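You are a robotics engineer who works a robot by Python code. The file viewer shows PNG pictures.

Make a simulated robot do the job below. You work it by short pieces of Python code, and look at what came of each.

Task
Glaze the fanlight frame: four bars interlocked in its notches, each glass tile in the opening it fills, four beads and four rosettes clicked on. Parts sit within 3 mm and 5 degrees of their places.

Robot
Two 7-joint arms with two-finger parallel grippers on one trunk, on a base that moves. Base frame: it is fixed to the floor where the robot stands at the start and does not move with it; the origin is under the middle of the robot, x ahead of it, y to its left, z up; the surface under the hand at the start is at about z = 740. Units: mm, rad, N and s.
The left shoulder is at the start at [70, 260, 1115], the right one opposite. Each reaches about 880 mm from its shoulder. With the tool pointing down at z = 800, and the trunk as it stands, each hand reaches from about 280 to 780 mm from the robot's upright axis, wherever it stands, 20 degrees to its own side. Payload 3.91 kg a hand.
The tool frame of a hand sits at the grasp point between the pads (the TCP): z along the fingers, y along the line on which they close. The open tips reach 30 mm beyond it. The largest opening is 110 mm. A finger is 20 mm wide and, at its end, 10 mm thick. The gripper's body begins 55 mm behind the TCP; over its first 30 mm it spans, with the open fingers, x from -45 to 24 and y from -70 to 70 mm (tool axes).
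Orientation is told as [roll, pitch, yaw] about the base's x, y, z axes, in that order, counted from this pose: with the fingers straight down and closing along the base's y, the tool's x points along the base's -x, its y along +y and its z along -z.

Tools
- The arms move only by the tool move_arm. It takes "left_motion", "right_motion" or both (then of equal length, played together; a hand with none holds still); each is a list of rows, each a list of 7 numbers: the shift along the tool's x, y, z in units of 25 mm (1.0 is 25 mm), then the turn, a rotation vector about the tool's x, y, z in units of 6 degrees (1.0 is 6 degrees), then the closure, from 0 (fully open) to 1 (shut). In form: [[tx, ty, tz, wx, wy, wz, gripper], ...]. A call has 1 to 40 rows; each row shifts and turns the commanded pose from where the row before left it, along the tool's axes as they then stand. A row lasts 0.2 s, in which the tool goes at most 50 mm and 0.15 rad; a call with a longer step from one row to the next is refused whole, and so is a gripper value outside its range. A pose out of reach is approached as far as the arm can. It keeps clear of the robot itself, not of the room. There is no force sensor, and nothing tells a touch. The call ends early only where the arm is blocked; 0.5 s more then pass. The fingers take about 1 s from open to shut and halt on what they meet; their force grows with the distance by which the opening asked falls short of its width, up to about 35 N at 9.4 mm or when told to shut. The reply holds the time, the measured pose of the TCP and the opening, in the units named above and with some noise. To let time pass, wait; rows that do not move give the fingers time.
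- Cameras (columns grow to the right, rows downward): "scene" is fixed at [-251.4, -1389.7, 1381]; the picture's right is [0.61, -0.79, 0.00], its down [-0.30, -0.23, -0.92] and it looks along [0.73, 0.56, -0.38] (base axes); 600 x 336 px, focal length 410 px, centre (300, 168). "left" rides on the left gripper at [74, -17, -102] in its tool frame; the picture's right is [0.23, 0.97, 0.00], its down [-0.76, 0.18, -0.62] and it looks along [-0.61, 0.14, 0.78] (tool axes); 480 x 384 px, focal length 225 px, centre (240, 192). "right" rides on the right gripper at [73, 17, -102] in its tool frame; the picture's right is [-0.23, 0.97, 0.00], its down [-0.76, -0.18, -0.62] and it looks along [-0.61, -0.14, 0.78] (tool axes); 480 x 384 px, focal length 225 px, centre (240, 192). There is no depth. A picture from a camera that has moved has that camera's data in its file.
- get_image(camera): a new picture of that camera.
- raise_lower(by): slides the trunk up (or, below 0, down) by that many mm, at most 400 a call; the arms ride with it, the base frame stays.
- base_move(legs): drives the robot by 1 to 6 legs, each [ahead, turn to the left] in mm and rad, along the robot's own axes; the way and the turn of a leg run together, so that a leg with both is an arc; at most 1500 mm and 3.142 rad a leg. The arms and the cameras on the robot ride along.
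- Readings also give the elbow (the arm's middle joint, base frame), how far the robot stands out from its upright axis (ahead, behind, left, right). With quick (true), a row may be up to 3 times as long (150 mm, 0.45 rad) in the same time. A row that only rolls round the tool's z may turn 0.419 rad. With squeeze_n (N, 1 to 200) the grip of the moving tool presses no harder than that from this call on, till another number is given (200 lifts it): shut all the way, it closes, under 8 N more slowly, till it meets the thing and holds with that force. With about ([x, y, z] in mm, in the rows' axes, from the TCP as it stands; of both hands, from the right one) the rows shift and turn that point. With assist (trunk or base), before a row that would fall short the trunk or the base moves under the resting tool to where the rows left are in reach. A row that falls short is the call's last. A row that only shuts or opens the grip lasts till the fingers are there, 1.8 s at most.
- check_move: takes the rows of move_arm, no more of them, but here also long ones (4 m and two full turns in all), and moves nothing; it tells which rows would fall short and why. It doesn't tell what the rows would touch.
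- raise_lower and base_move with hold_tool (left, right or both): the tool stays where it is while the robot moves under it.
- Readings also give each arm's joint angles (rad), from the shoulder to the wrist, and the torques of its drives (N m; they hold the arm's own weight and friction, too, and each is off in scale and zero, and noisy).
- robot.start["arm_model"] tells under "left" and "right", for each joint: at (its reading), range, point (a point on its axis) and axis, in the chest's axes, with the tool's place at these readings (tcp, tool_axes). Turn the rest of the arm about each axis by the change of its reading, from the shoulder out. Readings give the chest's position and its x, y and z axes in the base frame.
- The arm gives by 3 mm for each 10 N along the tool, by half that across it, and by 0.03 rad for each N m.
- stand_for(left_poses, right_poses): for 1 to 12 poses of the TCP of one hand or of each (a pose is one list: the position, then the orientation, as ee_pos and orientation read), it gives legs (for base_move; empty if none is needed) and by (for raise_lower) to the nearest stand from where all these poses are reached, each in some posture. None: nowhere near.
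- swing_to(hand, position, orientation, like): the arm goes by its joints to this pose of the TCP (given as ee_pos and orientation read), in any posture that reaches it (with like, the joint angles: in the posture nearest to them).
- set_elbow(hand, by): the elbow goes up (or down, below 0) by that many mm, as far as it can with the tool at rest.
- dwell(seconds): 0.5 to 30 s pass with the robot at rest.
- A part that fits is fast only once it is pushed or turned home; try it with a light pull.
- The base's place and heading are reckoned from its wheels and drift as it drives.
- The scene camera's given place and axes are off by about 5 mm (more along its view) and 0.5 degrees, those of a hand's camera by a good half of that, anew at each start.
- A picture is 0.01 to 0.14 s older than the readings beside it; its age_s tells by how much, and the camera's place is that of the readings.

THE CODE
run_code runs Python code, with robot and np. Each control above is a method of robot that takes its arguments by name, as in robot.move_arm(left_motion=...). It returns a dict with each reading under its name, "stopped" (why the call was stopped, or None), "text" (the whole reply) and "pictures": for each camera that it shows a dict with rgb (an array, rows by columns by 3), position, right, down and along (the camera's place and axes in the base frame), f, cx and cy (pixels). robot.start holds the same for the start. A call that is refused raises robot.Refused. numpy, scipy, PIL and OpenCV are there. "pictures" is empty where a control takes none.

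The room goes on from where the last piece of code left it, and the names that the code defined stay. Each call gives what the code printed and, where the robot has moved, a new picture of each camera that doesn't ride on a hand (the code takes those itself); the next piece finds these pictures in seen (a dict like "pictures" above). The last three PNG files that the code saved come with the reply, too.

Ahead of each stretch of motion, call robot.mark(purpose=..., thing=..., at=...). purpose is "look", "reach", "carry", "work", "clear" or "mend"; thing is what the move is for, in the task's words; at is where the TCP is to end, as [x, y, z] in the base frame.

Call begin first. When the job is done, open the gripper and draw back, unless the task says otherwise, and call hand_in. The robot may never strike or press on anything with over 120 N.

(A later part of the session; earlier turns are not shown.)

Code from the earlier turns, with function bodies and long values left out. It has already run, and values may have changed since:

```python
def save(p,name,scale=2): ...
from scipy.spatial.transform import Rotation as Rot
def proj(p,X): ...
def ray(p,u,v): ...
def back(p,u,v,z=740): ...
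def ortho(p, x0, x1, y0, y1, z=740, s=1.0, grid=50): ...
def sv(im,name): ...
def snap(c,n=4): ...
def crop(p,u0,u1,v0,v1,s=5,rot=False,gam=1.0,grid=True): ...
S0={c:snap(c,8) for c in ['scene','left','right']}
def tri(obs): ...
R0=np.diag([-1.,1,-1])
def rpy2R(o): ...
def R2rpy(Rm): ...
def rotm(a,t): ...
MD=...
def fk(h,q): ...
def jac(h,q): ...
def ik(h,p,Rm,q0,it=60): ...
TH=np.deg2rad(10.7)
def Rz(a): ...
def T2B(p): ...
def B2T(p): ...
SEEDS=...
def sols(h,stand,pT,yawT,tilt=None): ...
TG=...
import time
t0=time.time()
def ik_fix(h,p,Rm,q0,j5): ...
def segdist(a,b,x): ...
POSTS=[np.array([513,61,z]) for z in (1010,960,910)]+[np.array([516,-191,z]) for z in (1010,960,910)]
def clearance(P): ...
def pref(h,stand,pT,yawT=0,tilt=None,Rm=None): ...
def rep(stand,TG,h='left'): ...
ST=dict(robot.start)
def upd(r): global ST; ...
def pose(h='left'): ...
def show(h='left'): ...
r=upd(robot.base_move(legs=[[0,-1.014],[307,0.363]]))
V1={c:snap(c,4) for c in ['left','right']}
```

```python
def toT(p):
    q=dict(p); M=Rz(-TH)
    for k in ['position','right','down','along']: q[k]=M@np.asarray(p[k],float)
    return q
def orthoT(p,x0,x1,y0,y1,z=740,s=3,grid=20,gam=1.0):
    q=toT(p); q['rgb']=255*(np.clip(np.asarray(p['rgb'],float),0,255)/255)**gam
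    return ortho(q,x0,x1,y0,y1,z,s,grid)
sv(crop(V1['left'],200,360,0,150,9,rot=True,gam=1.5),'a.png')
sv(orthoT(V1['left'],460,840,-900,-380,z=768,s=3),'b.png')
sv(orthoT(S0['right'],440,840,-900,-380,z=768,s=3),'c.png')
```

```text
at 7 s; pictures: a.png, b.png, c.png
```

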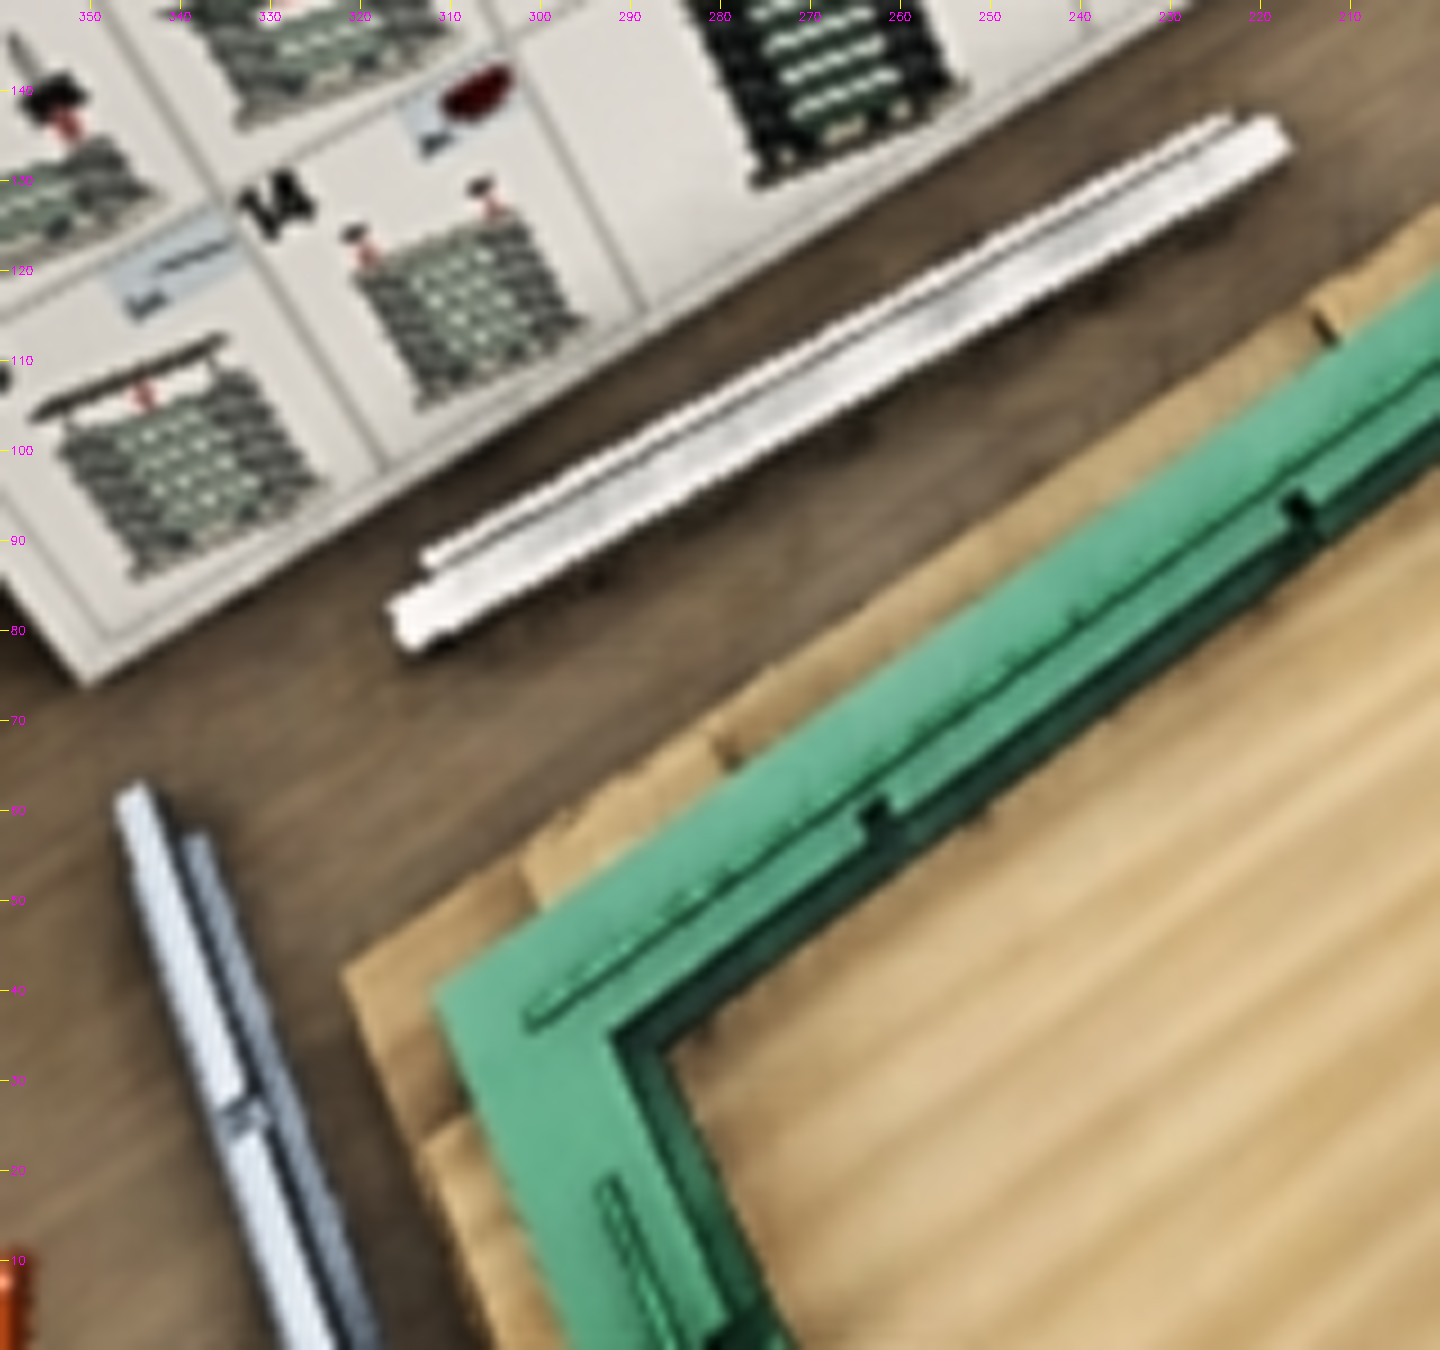

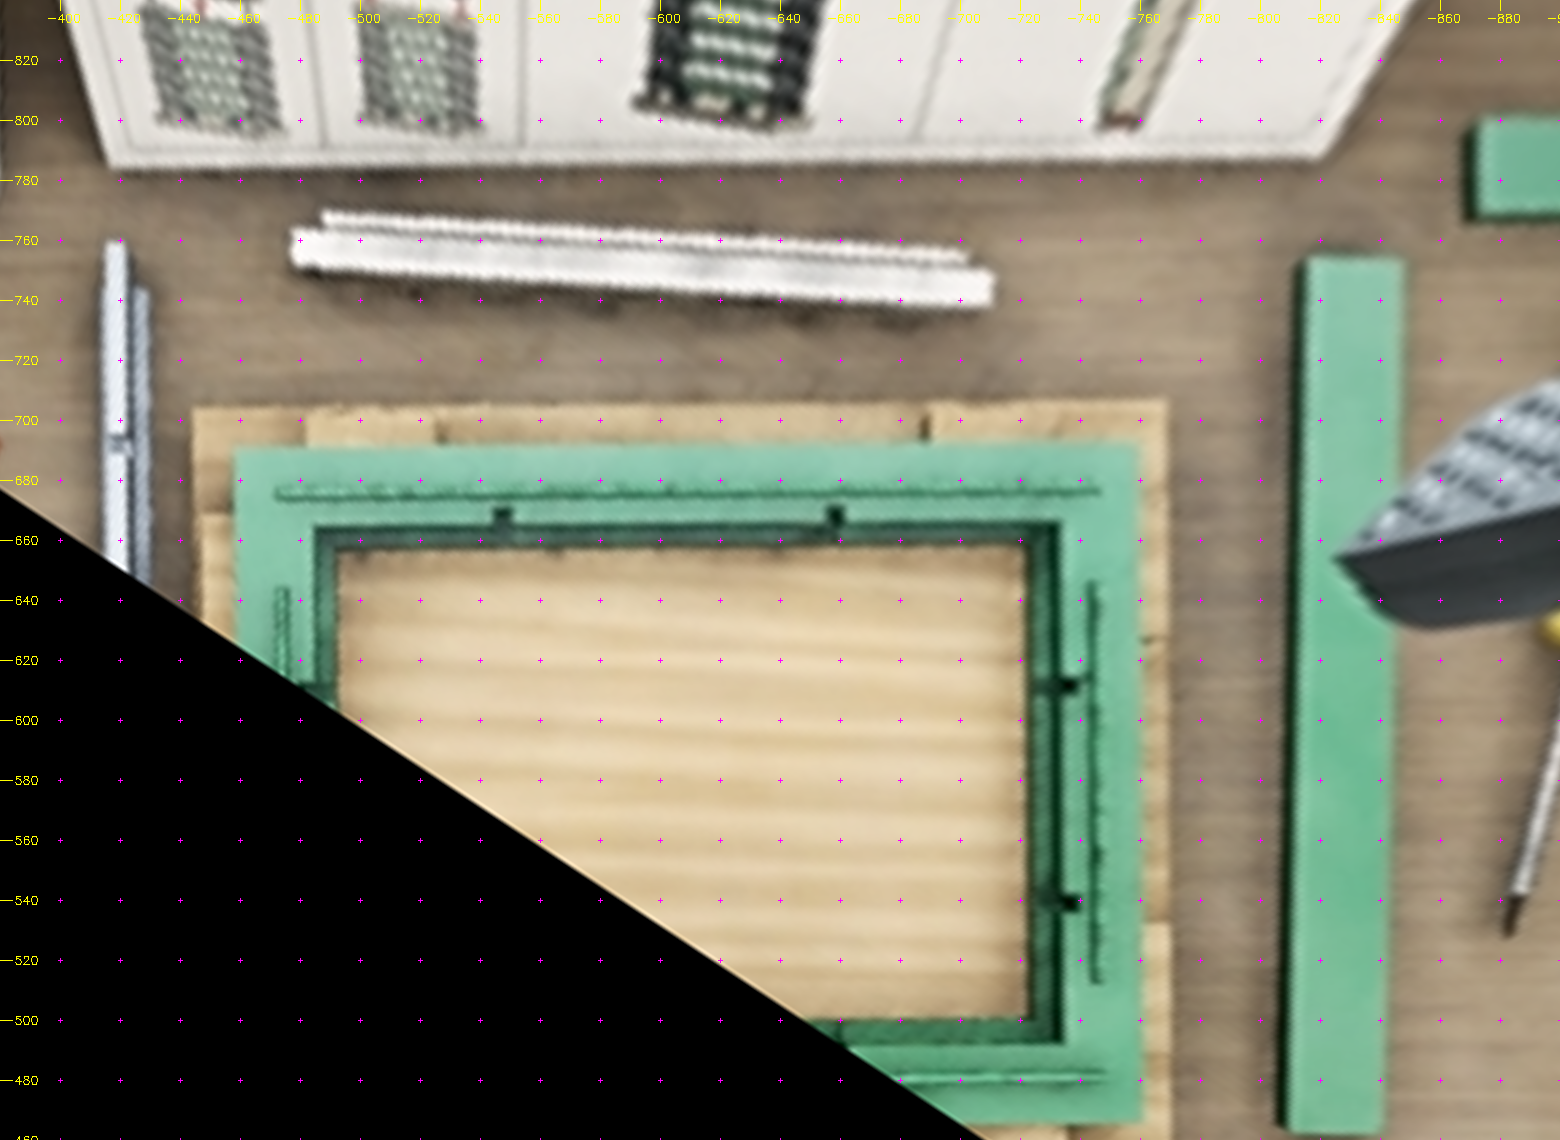

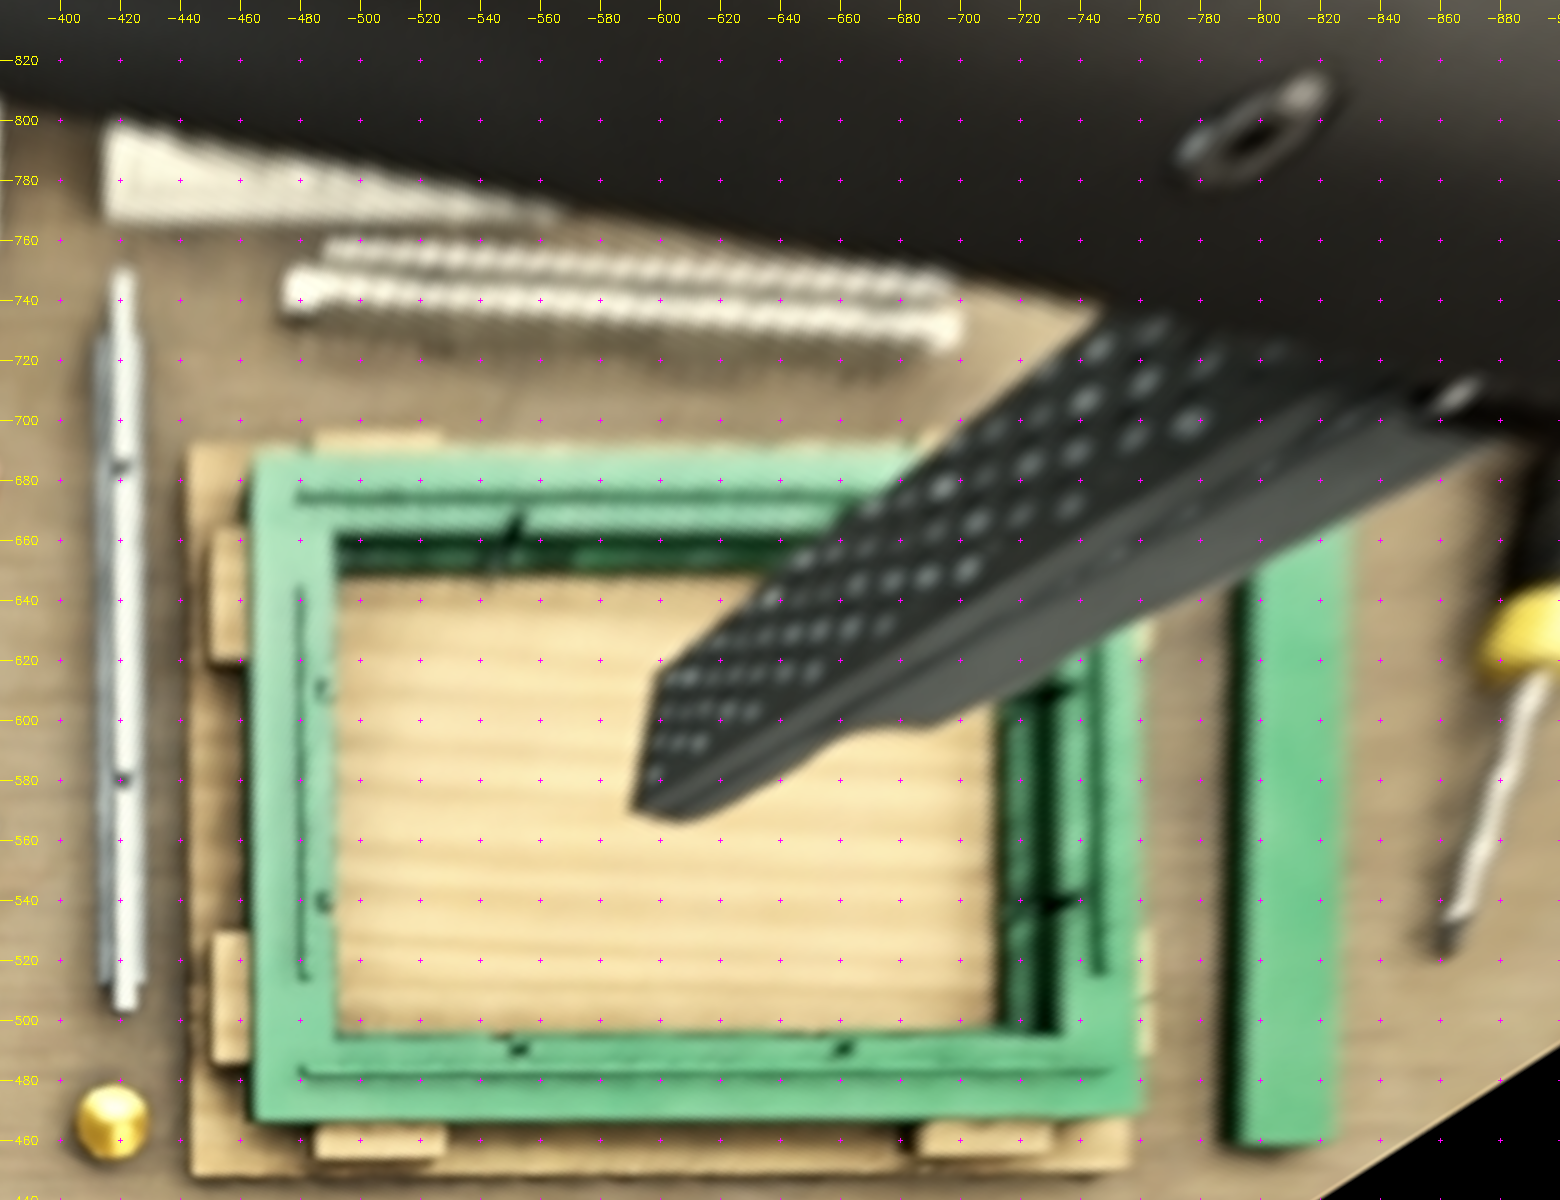

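```python
from scipy.ndimage import gaussian_filter1d
YAW={'left':-46.6,'right':-46.7}; GR={'left':110.,'right':110.}
def vecR(v):  # v: x,y,z,yaw(deg),tx,ty(deg) in bench axes -> R in bench axes
    return Rot.from_rotvec(np.deg2rad([v[4],v[5],0])).as_matrix()@Rz(np.deg2rad(v[3]))@R0
def Rvec(p,Rm,yaw0):
    z=-Rm[:,2]; a=np.cross([0,0,1],z); n=np.linalg.norm(a); t=a/n*np.arctan2(n,z[2]) if n>1e-9 else np.zeros(3)
    M=Rot.from_rotvec(t).as_matrix().T@Rm@R0; y=np.rad2deg(np.arctan2(M[1,0],M[0,0])); y=yaw0+(y-yaw0+180)%360-180
    return np.r_[p,y,np.rad2deg(t[:2])]
def cur(h='left'):
    p,Rm=pose(h); return Rvec(B2T(p),Rz(-TH)@Rm,YAW[h])
def W(x,y,z,yaw,w=None,v=42,tx=0,ty=0): return dict(v6=np.array([x,y,z,yaw,tx,ty],float),w=w,v=v)
def plan(wps,h='left',start=None,blend=0.8,wmax=0.135):
    a=cur(h) if start is None else np.array(start,float); g=GR[h]
    K=[np.r_[a,g]]; Tn=[0.]
    for w in wps:
        g=g if w['w'] is None else w['w']; b=np.r_[w['v6'],g]; d=b-K[-1]
        n=max(np.linalg.norm(d[:3])/w['v'],np.deg2rad(np.linalg.norm(d[3:6]))/wmax,abs(d[6])/30,0.3)
        K.append(b); Tn.append(Tn[-1]+n)
    K=np.array(K); pad=1.5*blend; N=int(np.ceil(Tn[-1]+2*pad-0.5)); N=max(N,1)
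    tt=np.linspace(-pad-4,Tn[-1]+pad+4,4000)
    Y=np.stack([np.interp(tt,Tn,K[:,i]) for i in range(7)],1)
    if blend>0: Y=gaussian_filter1d(Y,0.6*blend/(tt[1]-tt[0]),axis=0,mode='nearest')
    ts=np.linspace(-pad,Tn[-1]+pad,N+1)
    S=np.stack([np.interp(ts,tt,Y[:,i]) for i in range(7)],1); S[0]=K[0]; S[-1]=K[-1]
    rows=[]
    for i in range(N):
        Ra,Rb=vecR(S[i]),vecR(S[i+1])
        rows.append(np.r_[Ra.T@(S[i+1,:3]-S[i,:3])/25,np.rad2deg(Rot.from_matrix(Ra.T@Rb).as_rotvec())/6,np.clip(1-S[i+1,6]/110,0,1)].tolist())
    return rows,S
LOG=[]
def go(wps,h='left',check=True,start=None,blend=0.8,extra=0,**kw):
    rows,S=plan(wps,h,start,blend)
    rows+= [[0]*6+[rows[-1][6]]]*extra
    if check:
        c=robot.check_move(**{h+'_motion':rows[:40]})
        if 'every row is in reach' not in c['text']:
            print('CHECK:',c['text']); return None
    for i in range(0,len(rows),40):
        r=upd(robot.move_arm(**{h+'_motion':rows[i:i+40]},**kw))
        if r.get('stopped'): print(r['text']); break
    YAW[h]=S[-1,3]; YAW[h]=cur(h)[3]; GR[h]=S[-1,6]; LOG.append((h,S[-1],cur(h),ST[h+'_joint angles']))
    print('rows',len(rows),'err',np.round(cur(h)-S[-1,:6],2).tolist()); show(h)
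    return r
def mark(purpose,thing,pT): robot.mark(purpose=purpose,thing=thing,at=np.round(T2B(pT[:3])).tolist())
VIEWS={}
def look(name,h='left',n=5):
    ps=[];es=[]
    for i in range(n):
        r=robot.get_image(camera=h); ps.append(r['pictures'][h]); 
        if h+'_ee_pos' in r: es.append(np.r_[r[h+'_ee_pos'],r[h+'_orientation']])
    p=dict(ps[-1]); p['rgb']=np.mean([np.asarray(q['rgb'],float) for q in ps],0)
    for k in ['position','right','down','along']: p[k]=np.mean([q[k] for q in ps],0)
    p['sd']=np.std([q['position'] for q in ps],0); p['es']=np.array(es); p['hand']=h; p['base']=list(ST['robot x, y, heading']); p['ee']=pose(h)
    VIEWS[name]=p; return p
mark('reach','first long bar',[633,-425,775])
r=go([W(590,-525,965,-90)])
p=look('f1'); print(p['sd'],p['es'],p['position'])
sv(crop(p,0,480,0,270,3,rot=True),'a.png')
sv(orthoT(p,440,780,-800,-400,z=768,s=4),'b.png')
```

```text
rows 8 err [0.31, -0.95, 0.0, -0.17, -0.06, 0.0]
left t 8.6 T [ 590.3 -525.9  965. ] rpyT [0.0, -0.06, -90.17] w 110.0 q [2.037, 0.255, -2.08, 1.876, -1.073, 0.318, 2.396] elbT [ 679.1 -322.5 1324.1] chest z 1169.5
[0. 0. 0.] [] [ 646.6 -336.7 1066.2]
at 9 s; pictures: scene, a.png, b.png
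```

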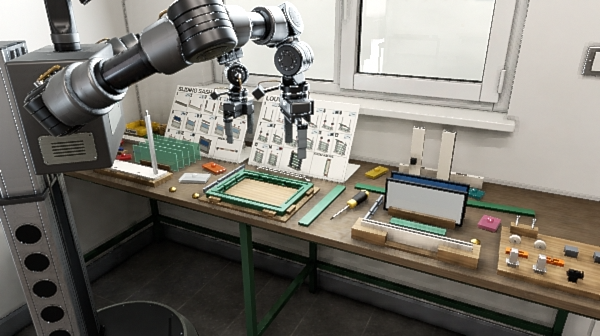

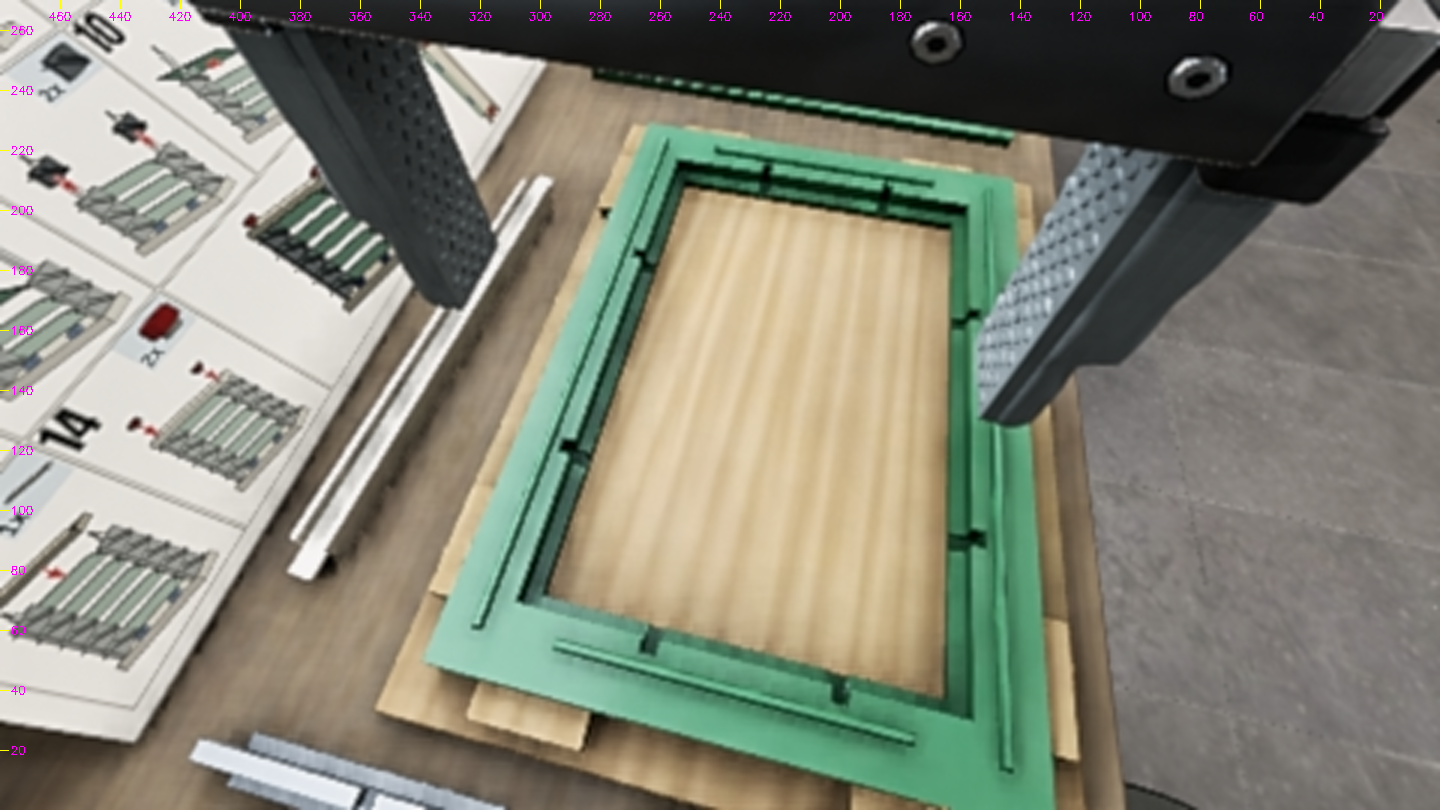

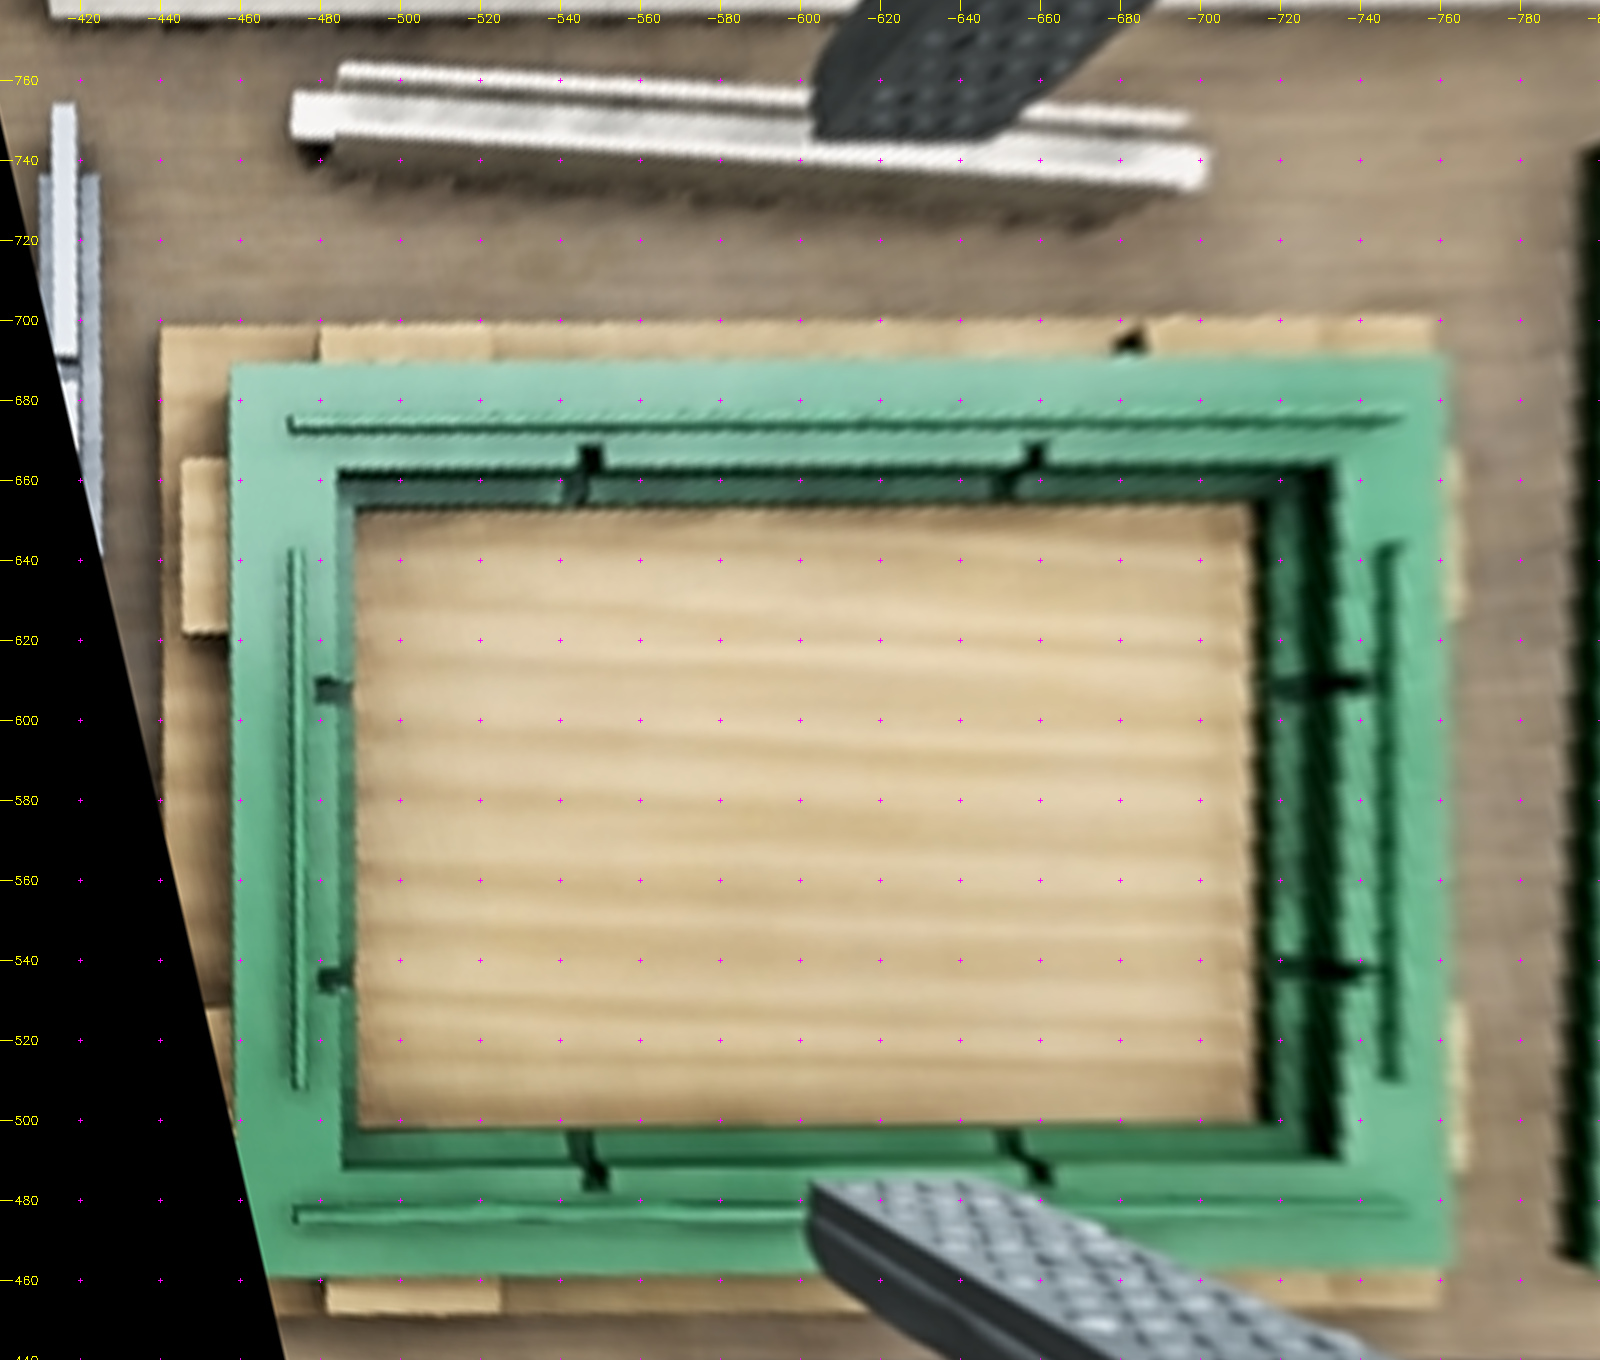

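```python
r=go([W(692,-432,905,-180)])
p=look('a1')
sv(crop(p,0,480,0,270,3,rot=True),'a.png')
sv(orthoT(p,440,800,-640,-240,z=755,s=4),'b.png')
sv(orthoT(p,440,800,-800,-400,z=768,s=4),'c.png')
```

```text
rows 14 err [-0.61, 0.94, 1.2, 0.16, 0.0, 0.0]
left t 11.7 T [ 691.4 -431.1  906.2] rpyT [0.0, 0.0, -179.84] w 110.0 q [1.953, 0.569, -2.201, 1.937, -1.072, 0.157, 0.552] elbT [ 746.8 -224.4 1275.3] chest z 1169.9
at 12 s; pictures: scene, a.png, b.png, c.png
```

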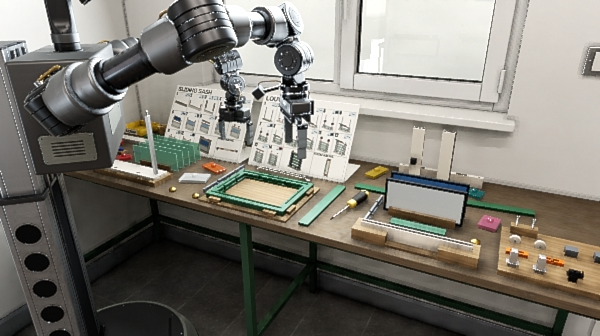

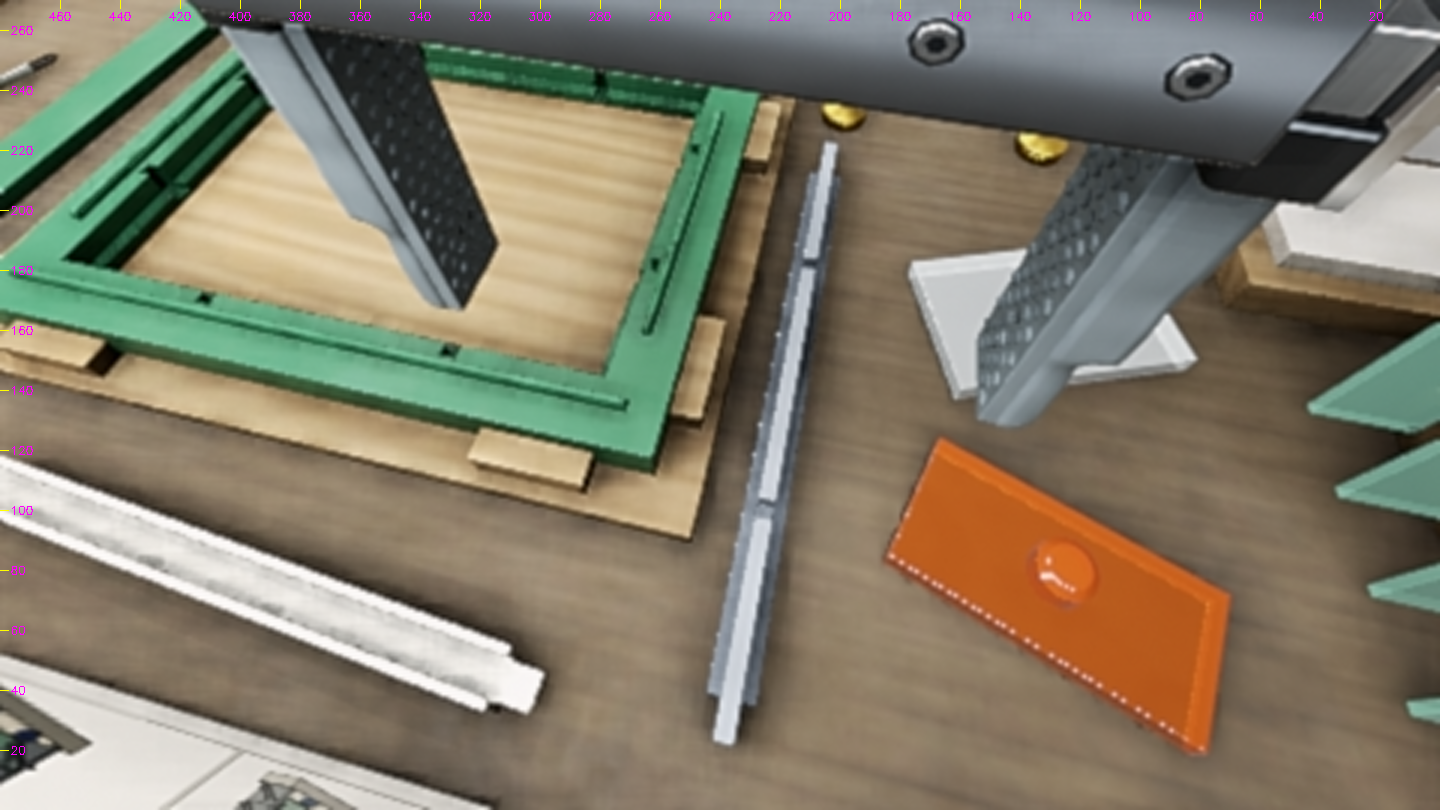

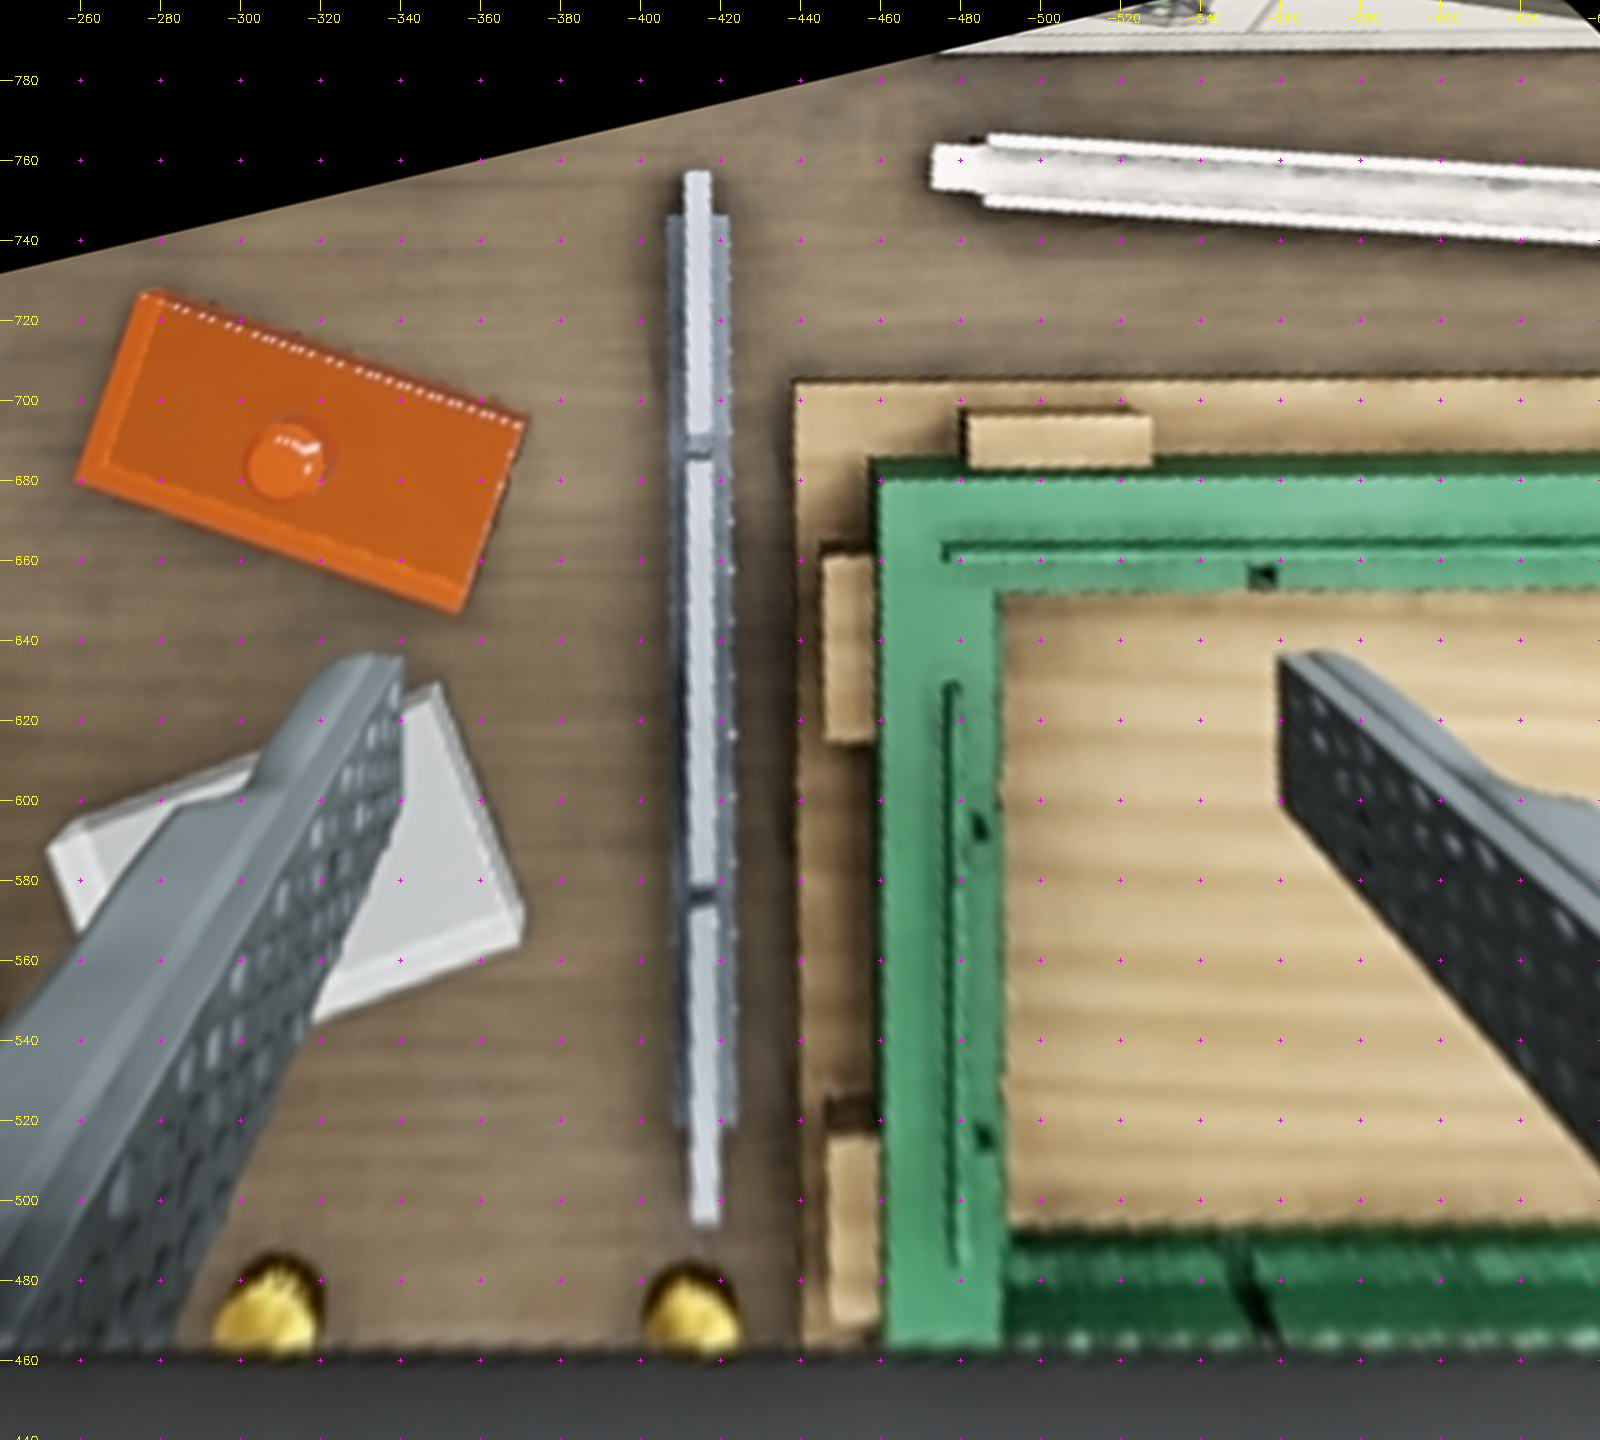

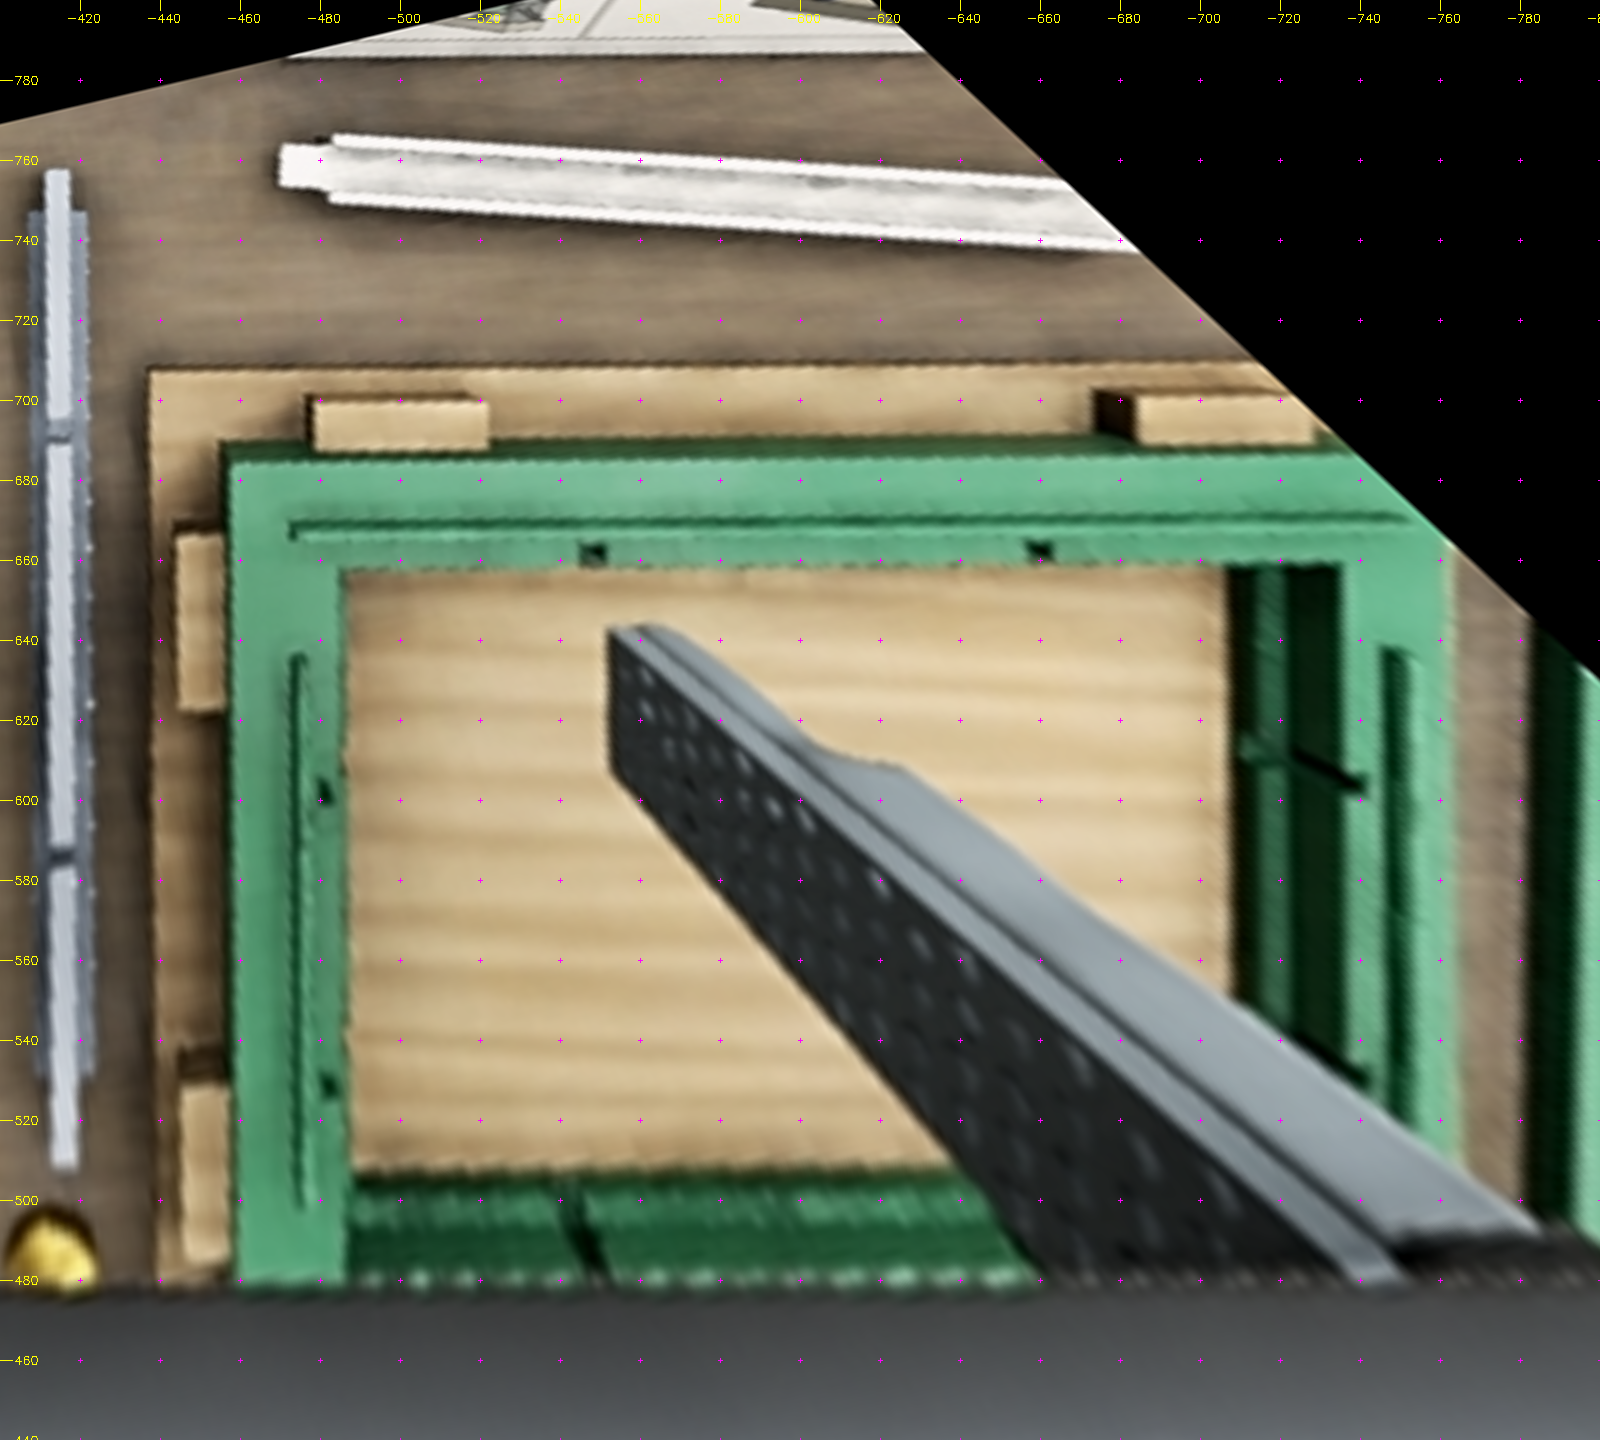

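```python
from scipy.ndimage import map_coordinates
def camT(p):
    q=toT(p); M=np.stack([q['right'],q['down'],q['along']],1); U,_,Vt=np.linalg.svd(M); return q['position'],U@Vt
# nominal camera in tool frame
def nomcam(p,ee):
    c,M=camT(p); pe,Re=B2T(ee[0]),Rz(-TH)@ee[1]; return Re.T@(c-pe),Re.T@M
for k in ['f1','a1']: 
    c,M=nomcam(VIEWS[k],VIEWS[k]['ee']); print(np.round(c,2).tolist(),np.round(M,4).tolist())
c,M=nomcam(S0['left'],(np.array(robot.start['left_ee_pos']),rpy2R(robot.start['left_orientation']))); print(np.round(c,2).tolist(),np.round(M,4).tolist())
c,M=nomcam(S0['right'],(np.array(robot.start['right_ee_pos']),rpy2R(robot.start['right_orientation']))); print(np.round(c,2).tolist(),np.round(M,4).tolist())
c,M=nomcam(VIEWS['a1'],VIEWS['a1']['ee'])
def pj(c,M,X,f=225.4,cx=240,cy=192):
    d=(np.asarray(X,float)-c)@M; return np.stack([cx+f*d[...,0]/d[...,2],cy+f*d[...,1]/d[...,2]],-1)
print(pj(c,M,[[10,-55,30],[-10,-55,30],[10,55,30],[-10,55,30]]))
sv(crop(VIEWS['a1'],90,180,110,230,10,rot=True),'a.png')
sv(crop(VIEWS['a1'],300,410,150,270,10,rot=True),'b.png')
sv(crop(VIEWS['f1'],300,410,150,270,10,rot=True,gam=0.6),'c.png')
```

```text
[74.9, -17.69, -101.27] [[0.2268, -0.7627, -0.6057], [0.9739, 0.1774, 0.1413], [-0.0003, -0.6219, 0.7831]]
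[73.41, -17.48, -100.5] [[0.2273, -0.7604, -0.6083], [0.9738, 0.1772, 0.1424], [-0.0004, -0.6247, 0.7808]]
[73.08, -16.87, -101.1] [[0.2277, -0.7611, -0.6073], [0.9737, 0.177, 0.1434], [-0.0017, -0.624, 0.7814]]
[73.6, 16.2, -101.22] [[-0.2267, -0.7616, -0.6071], [0.974, -0.1779, -0.1406], [-0.0009, -0.6232, 0.7821]]
[[154.9 125.3]
 [155.  154.1]
 [323.9 161.4]
 [311.3 184.7]]
at 12 s; pictures: a.png, b.png, c.png
```

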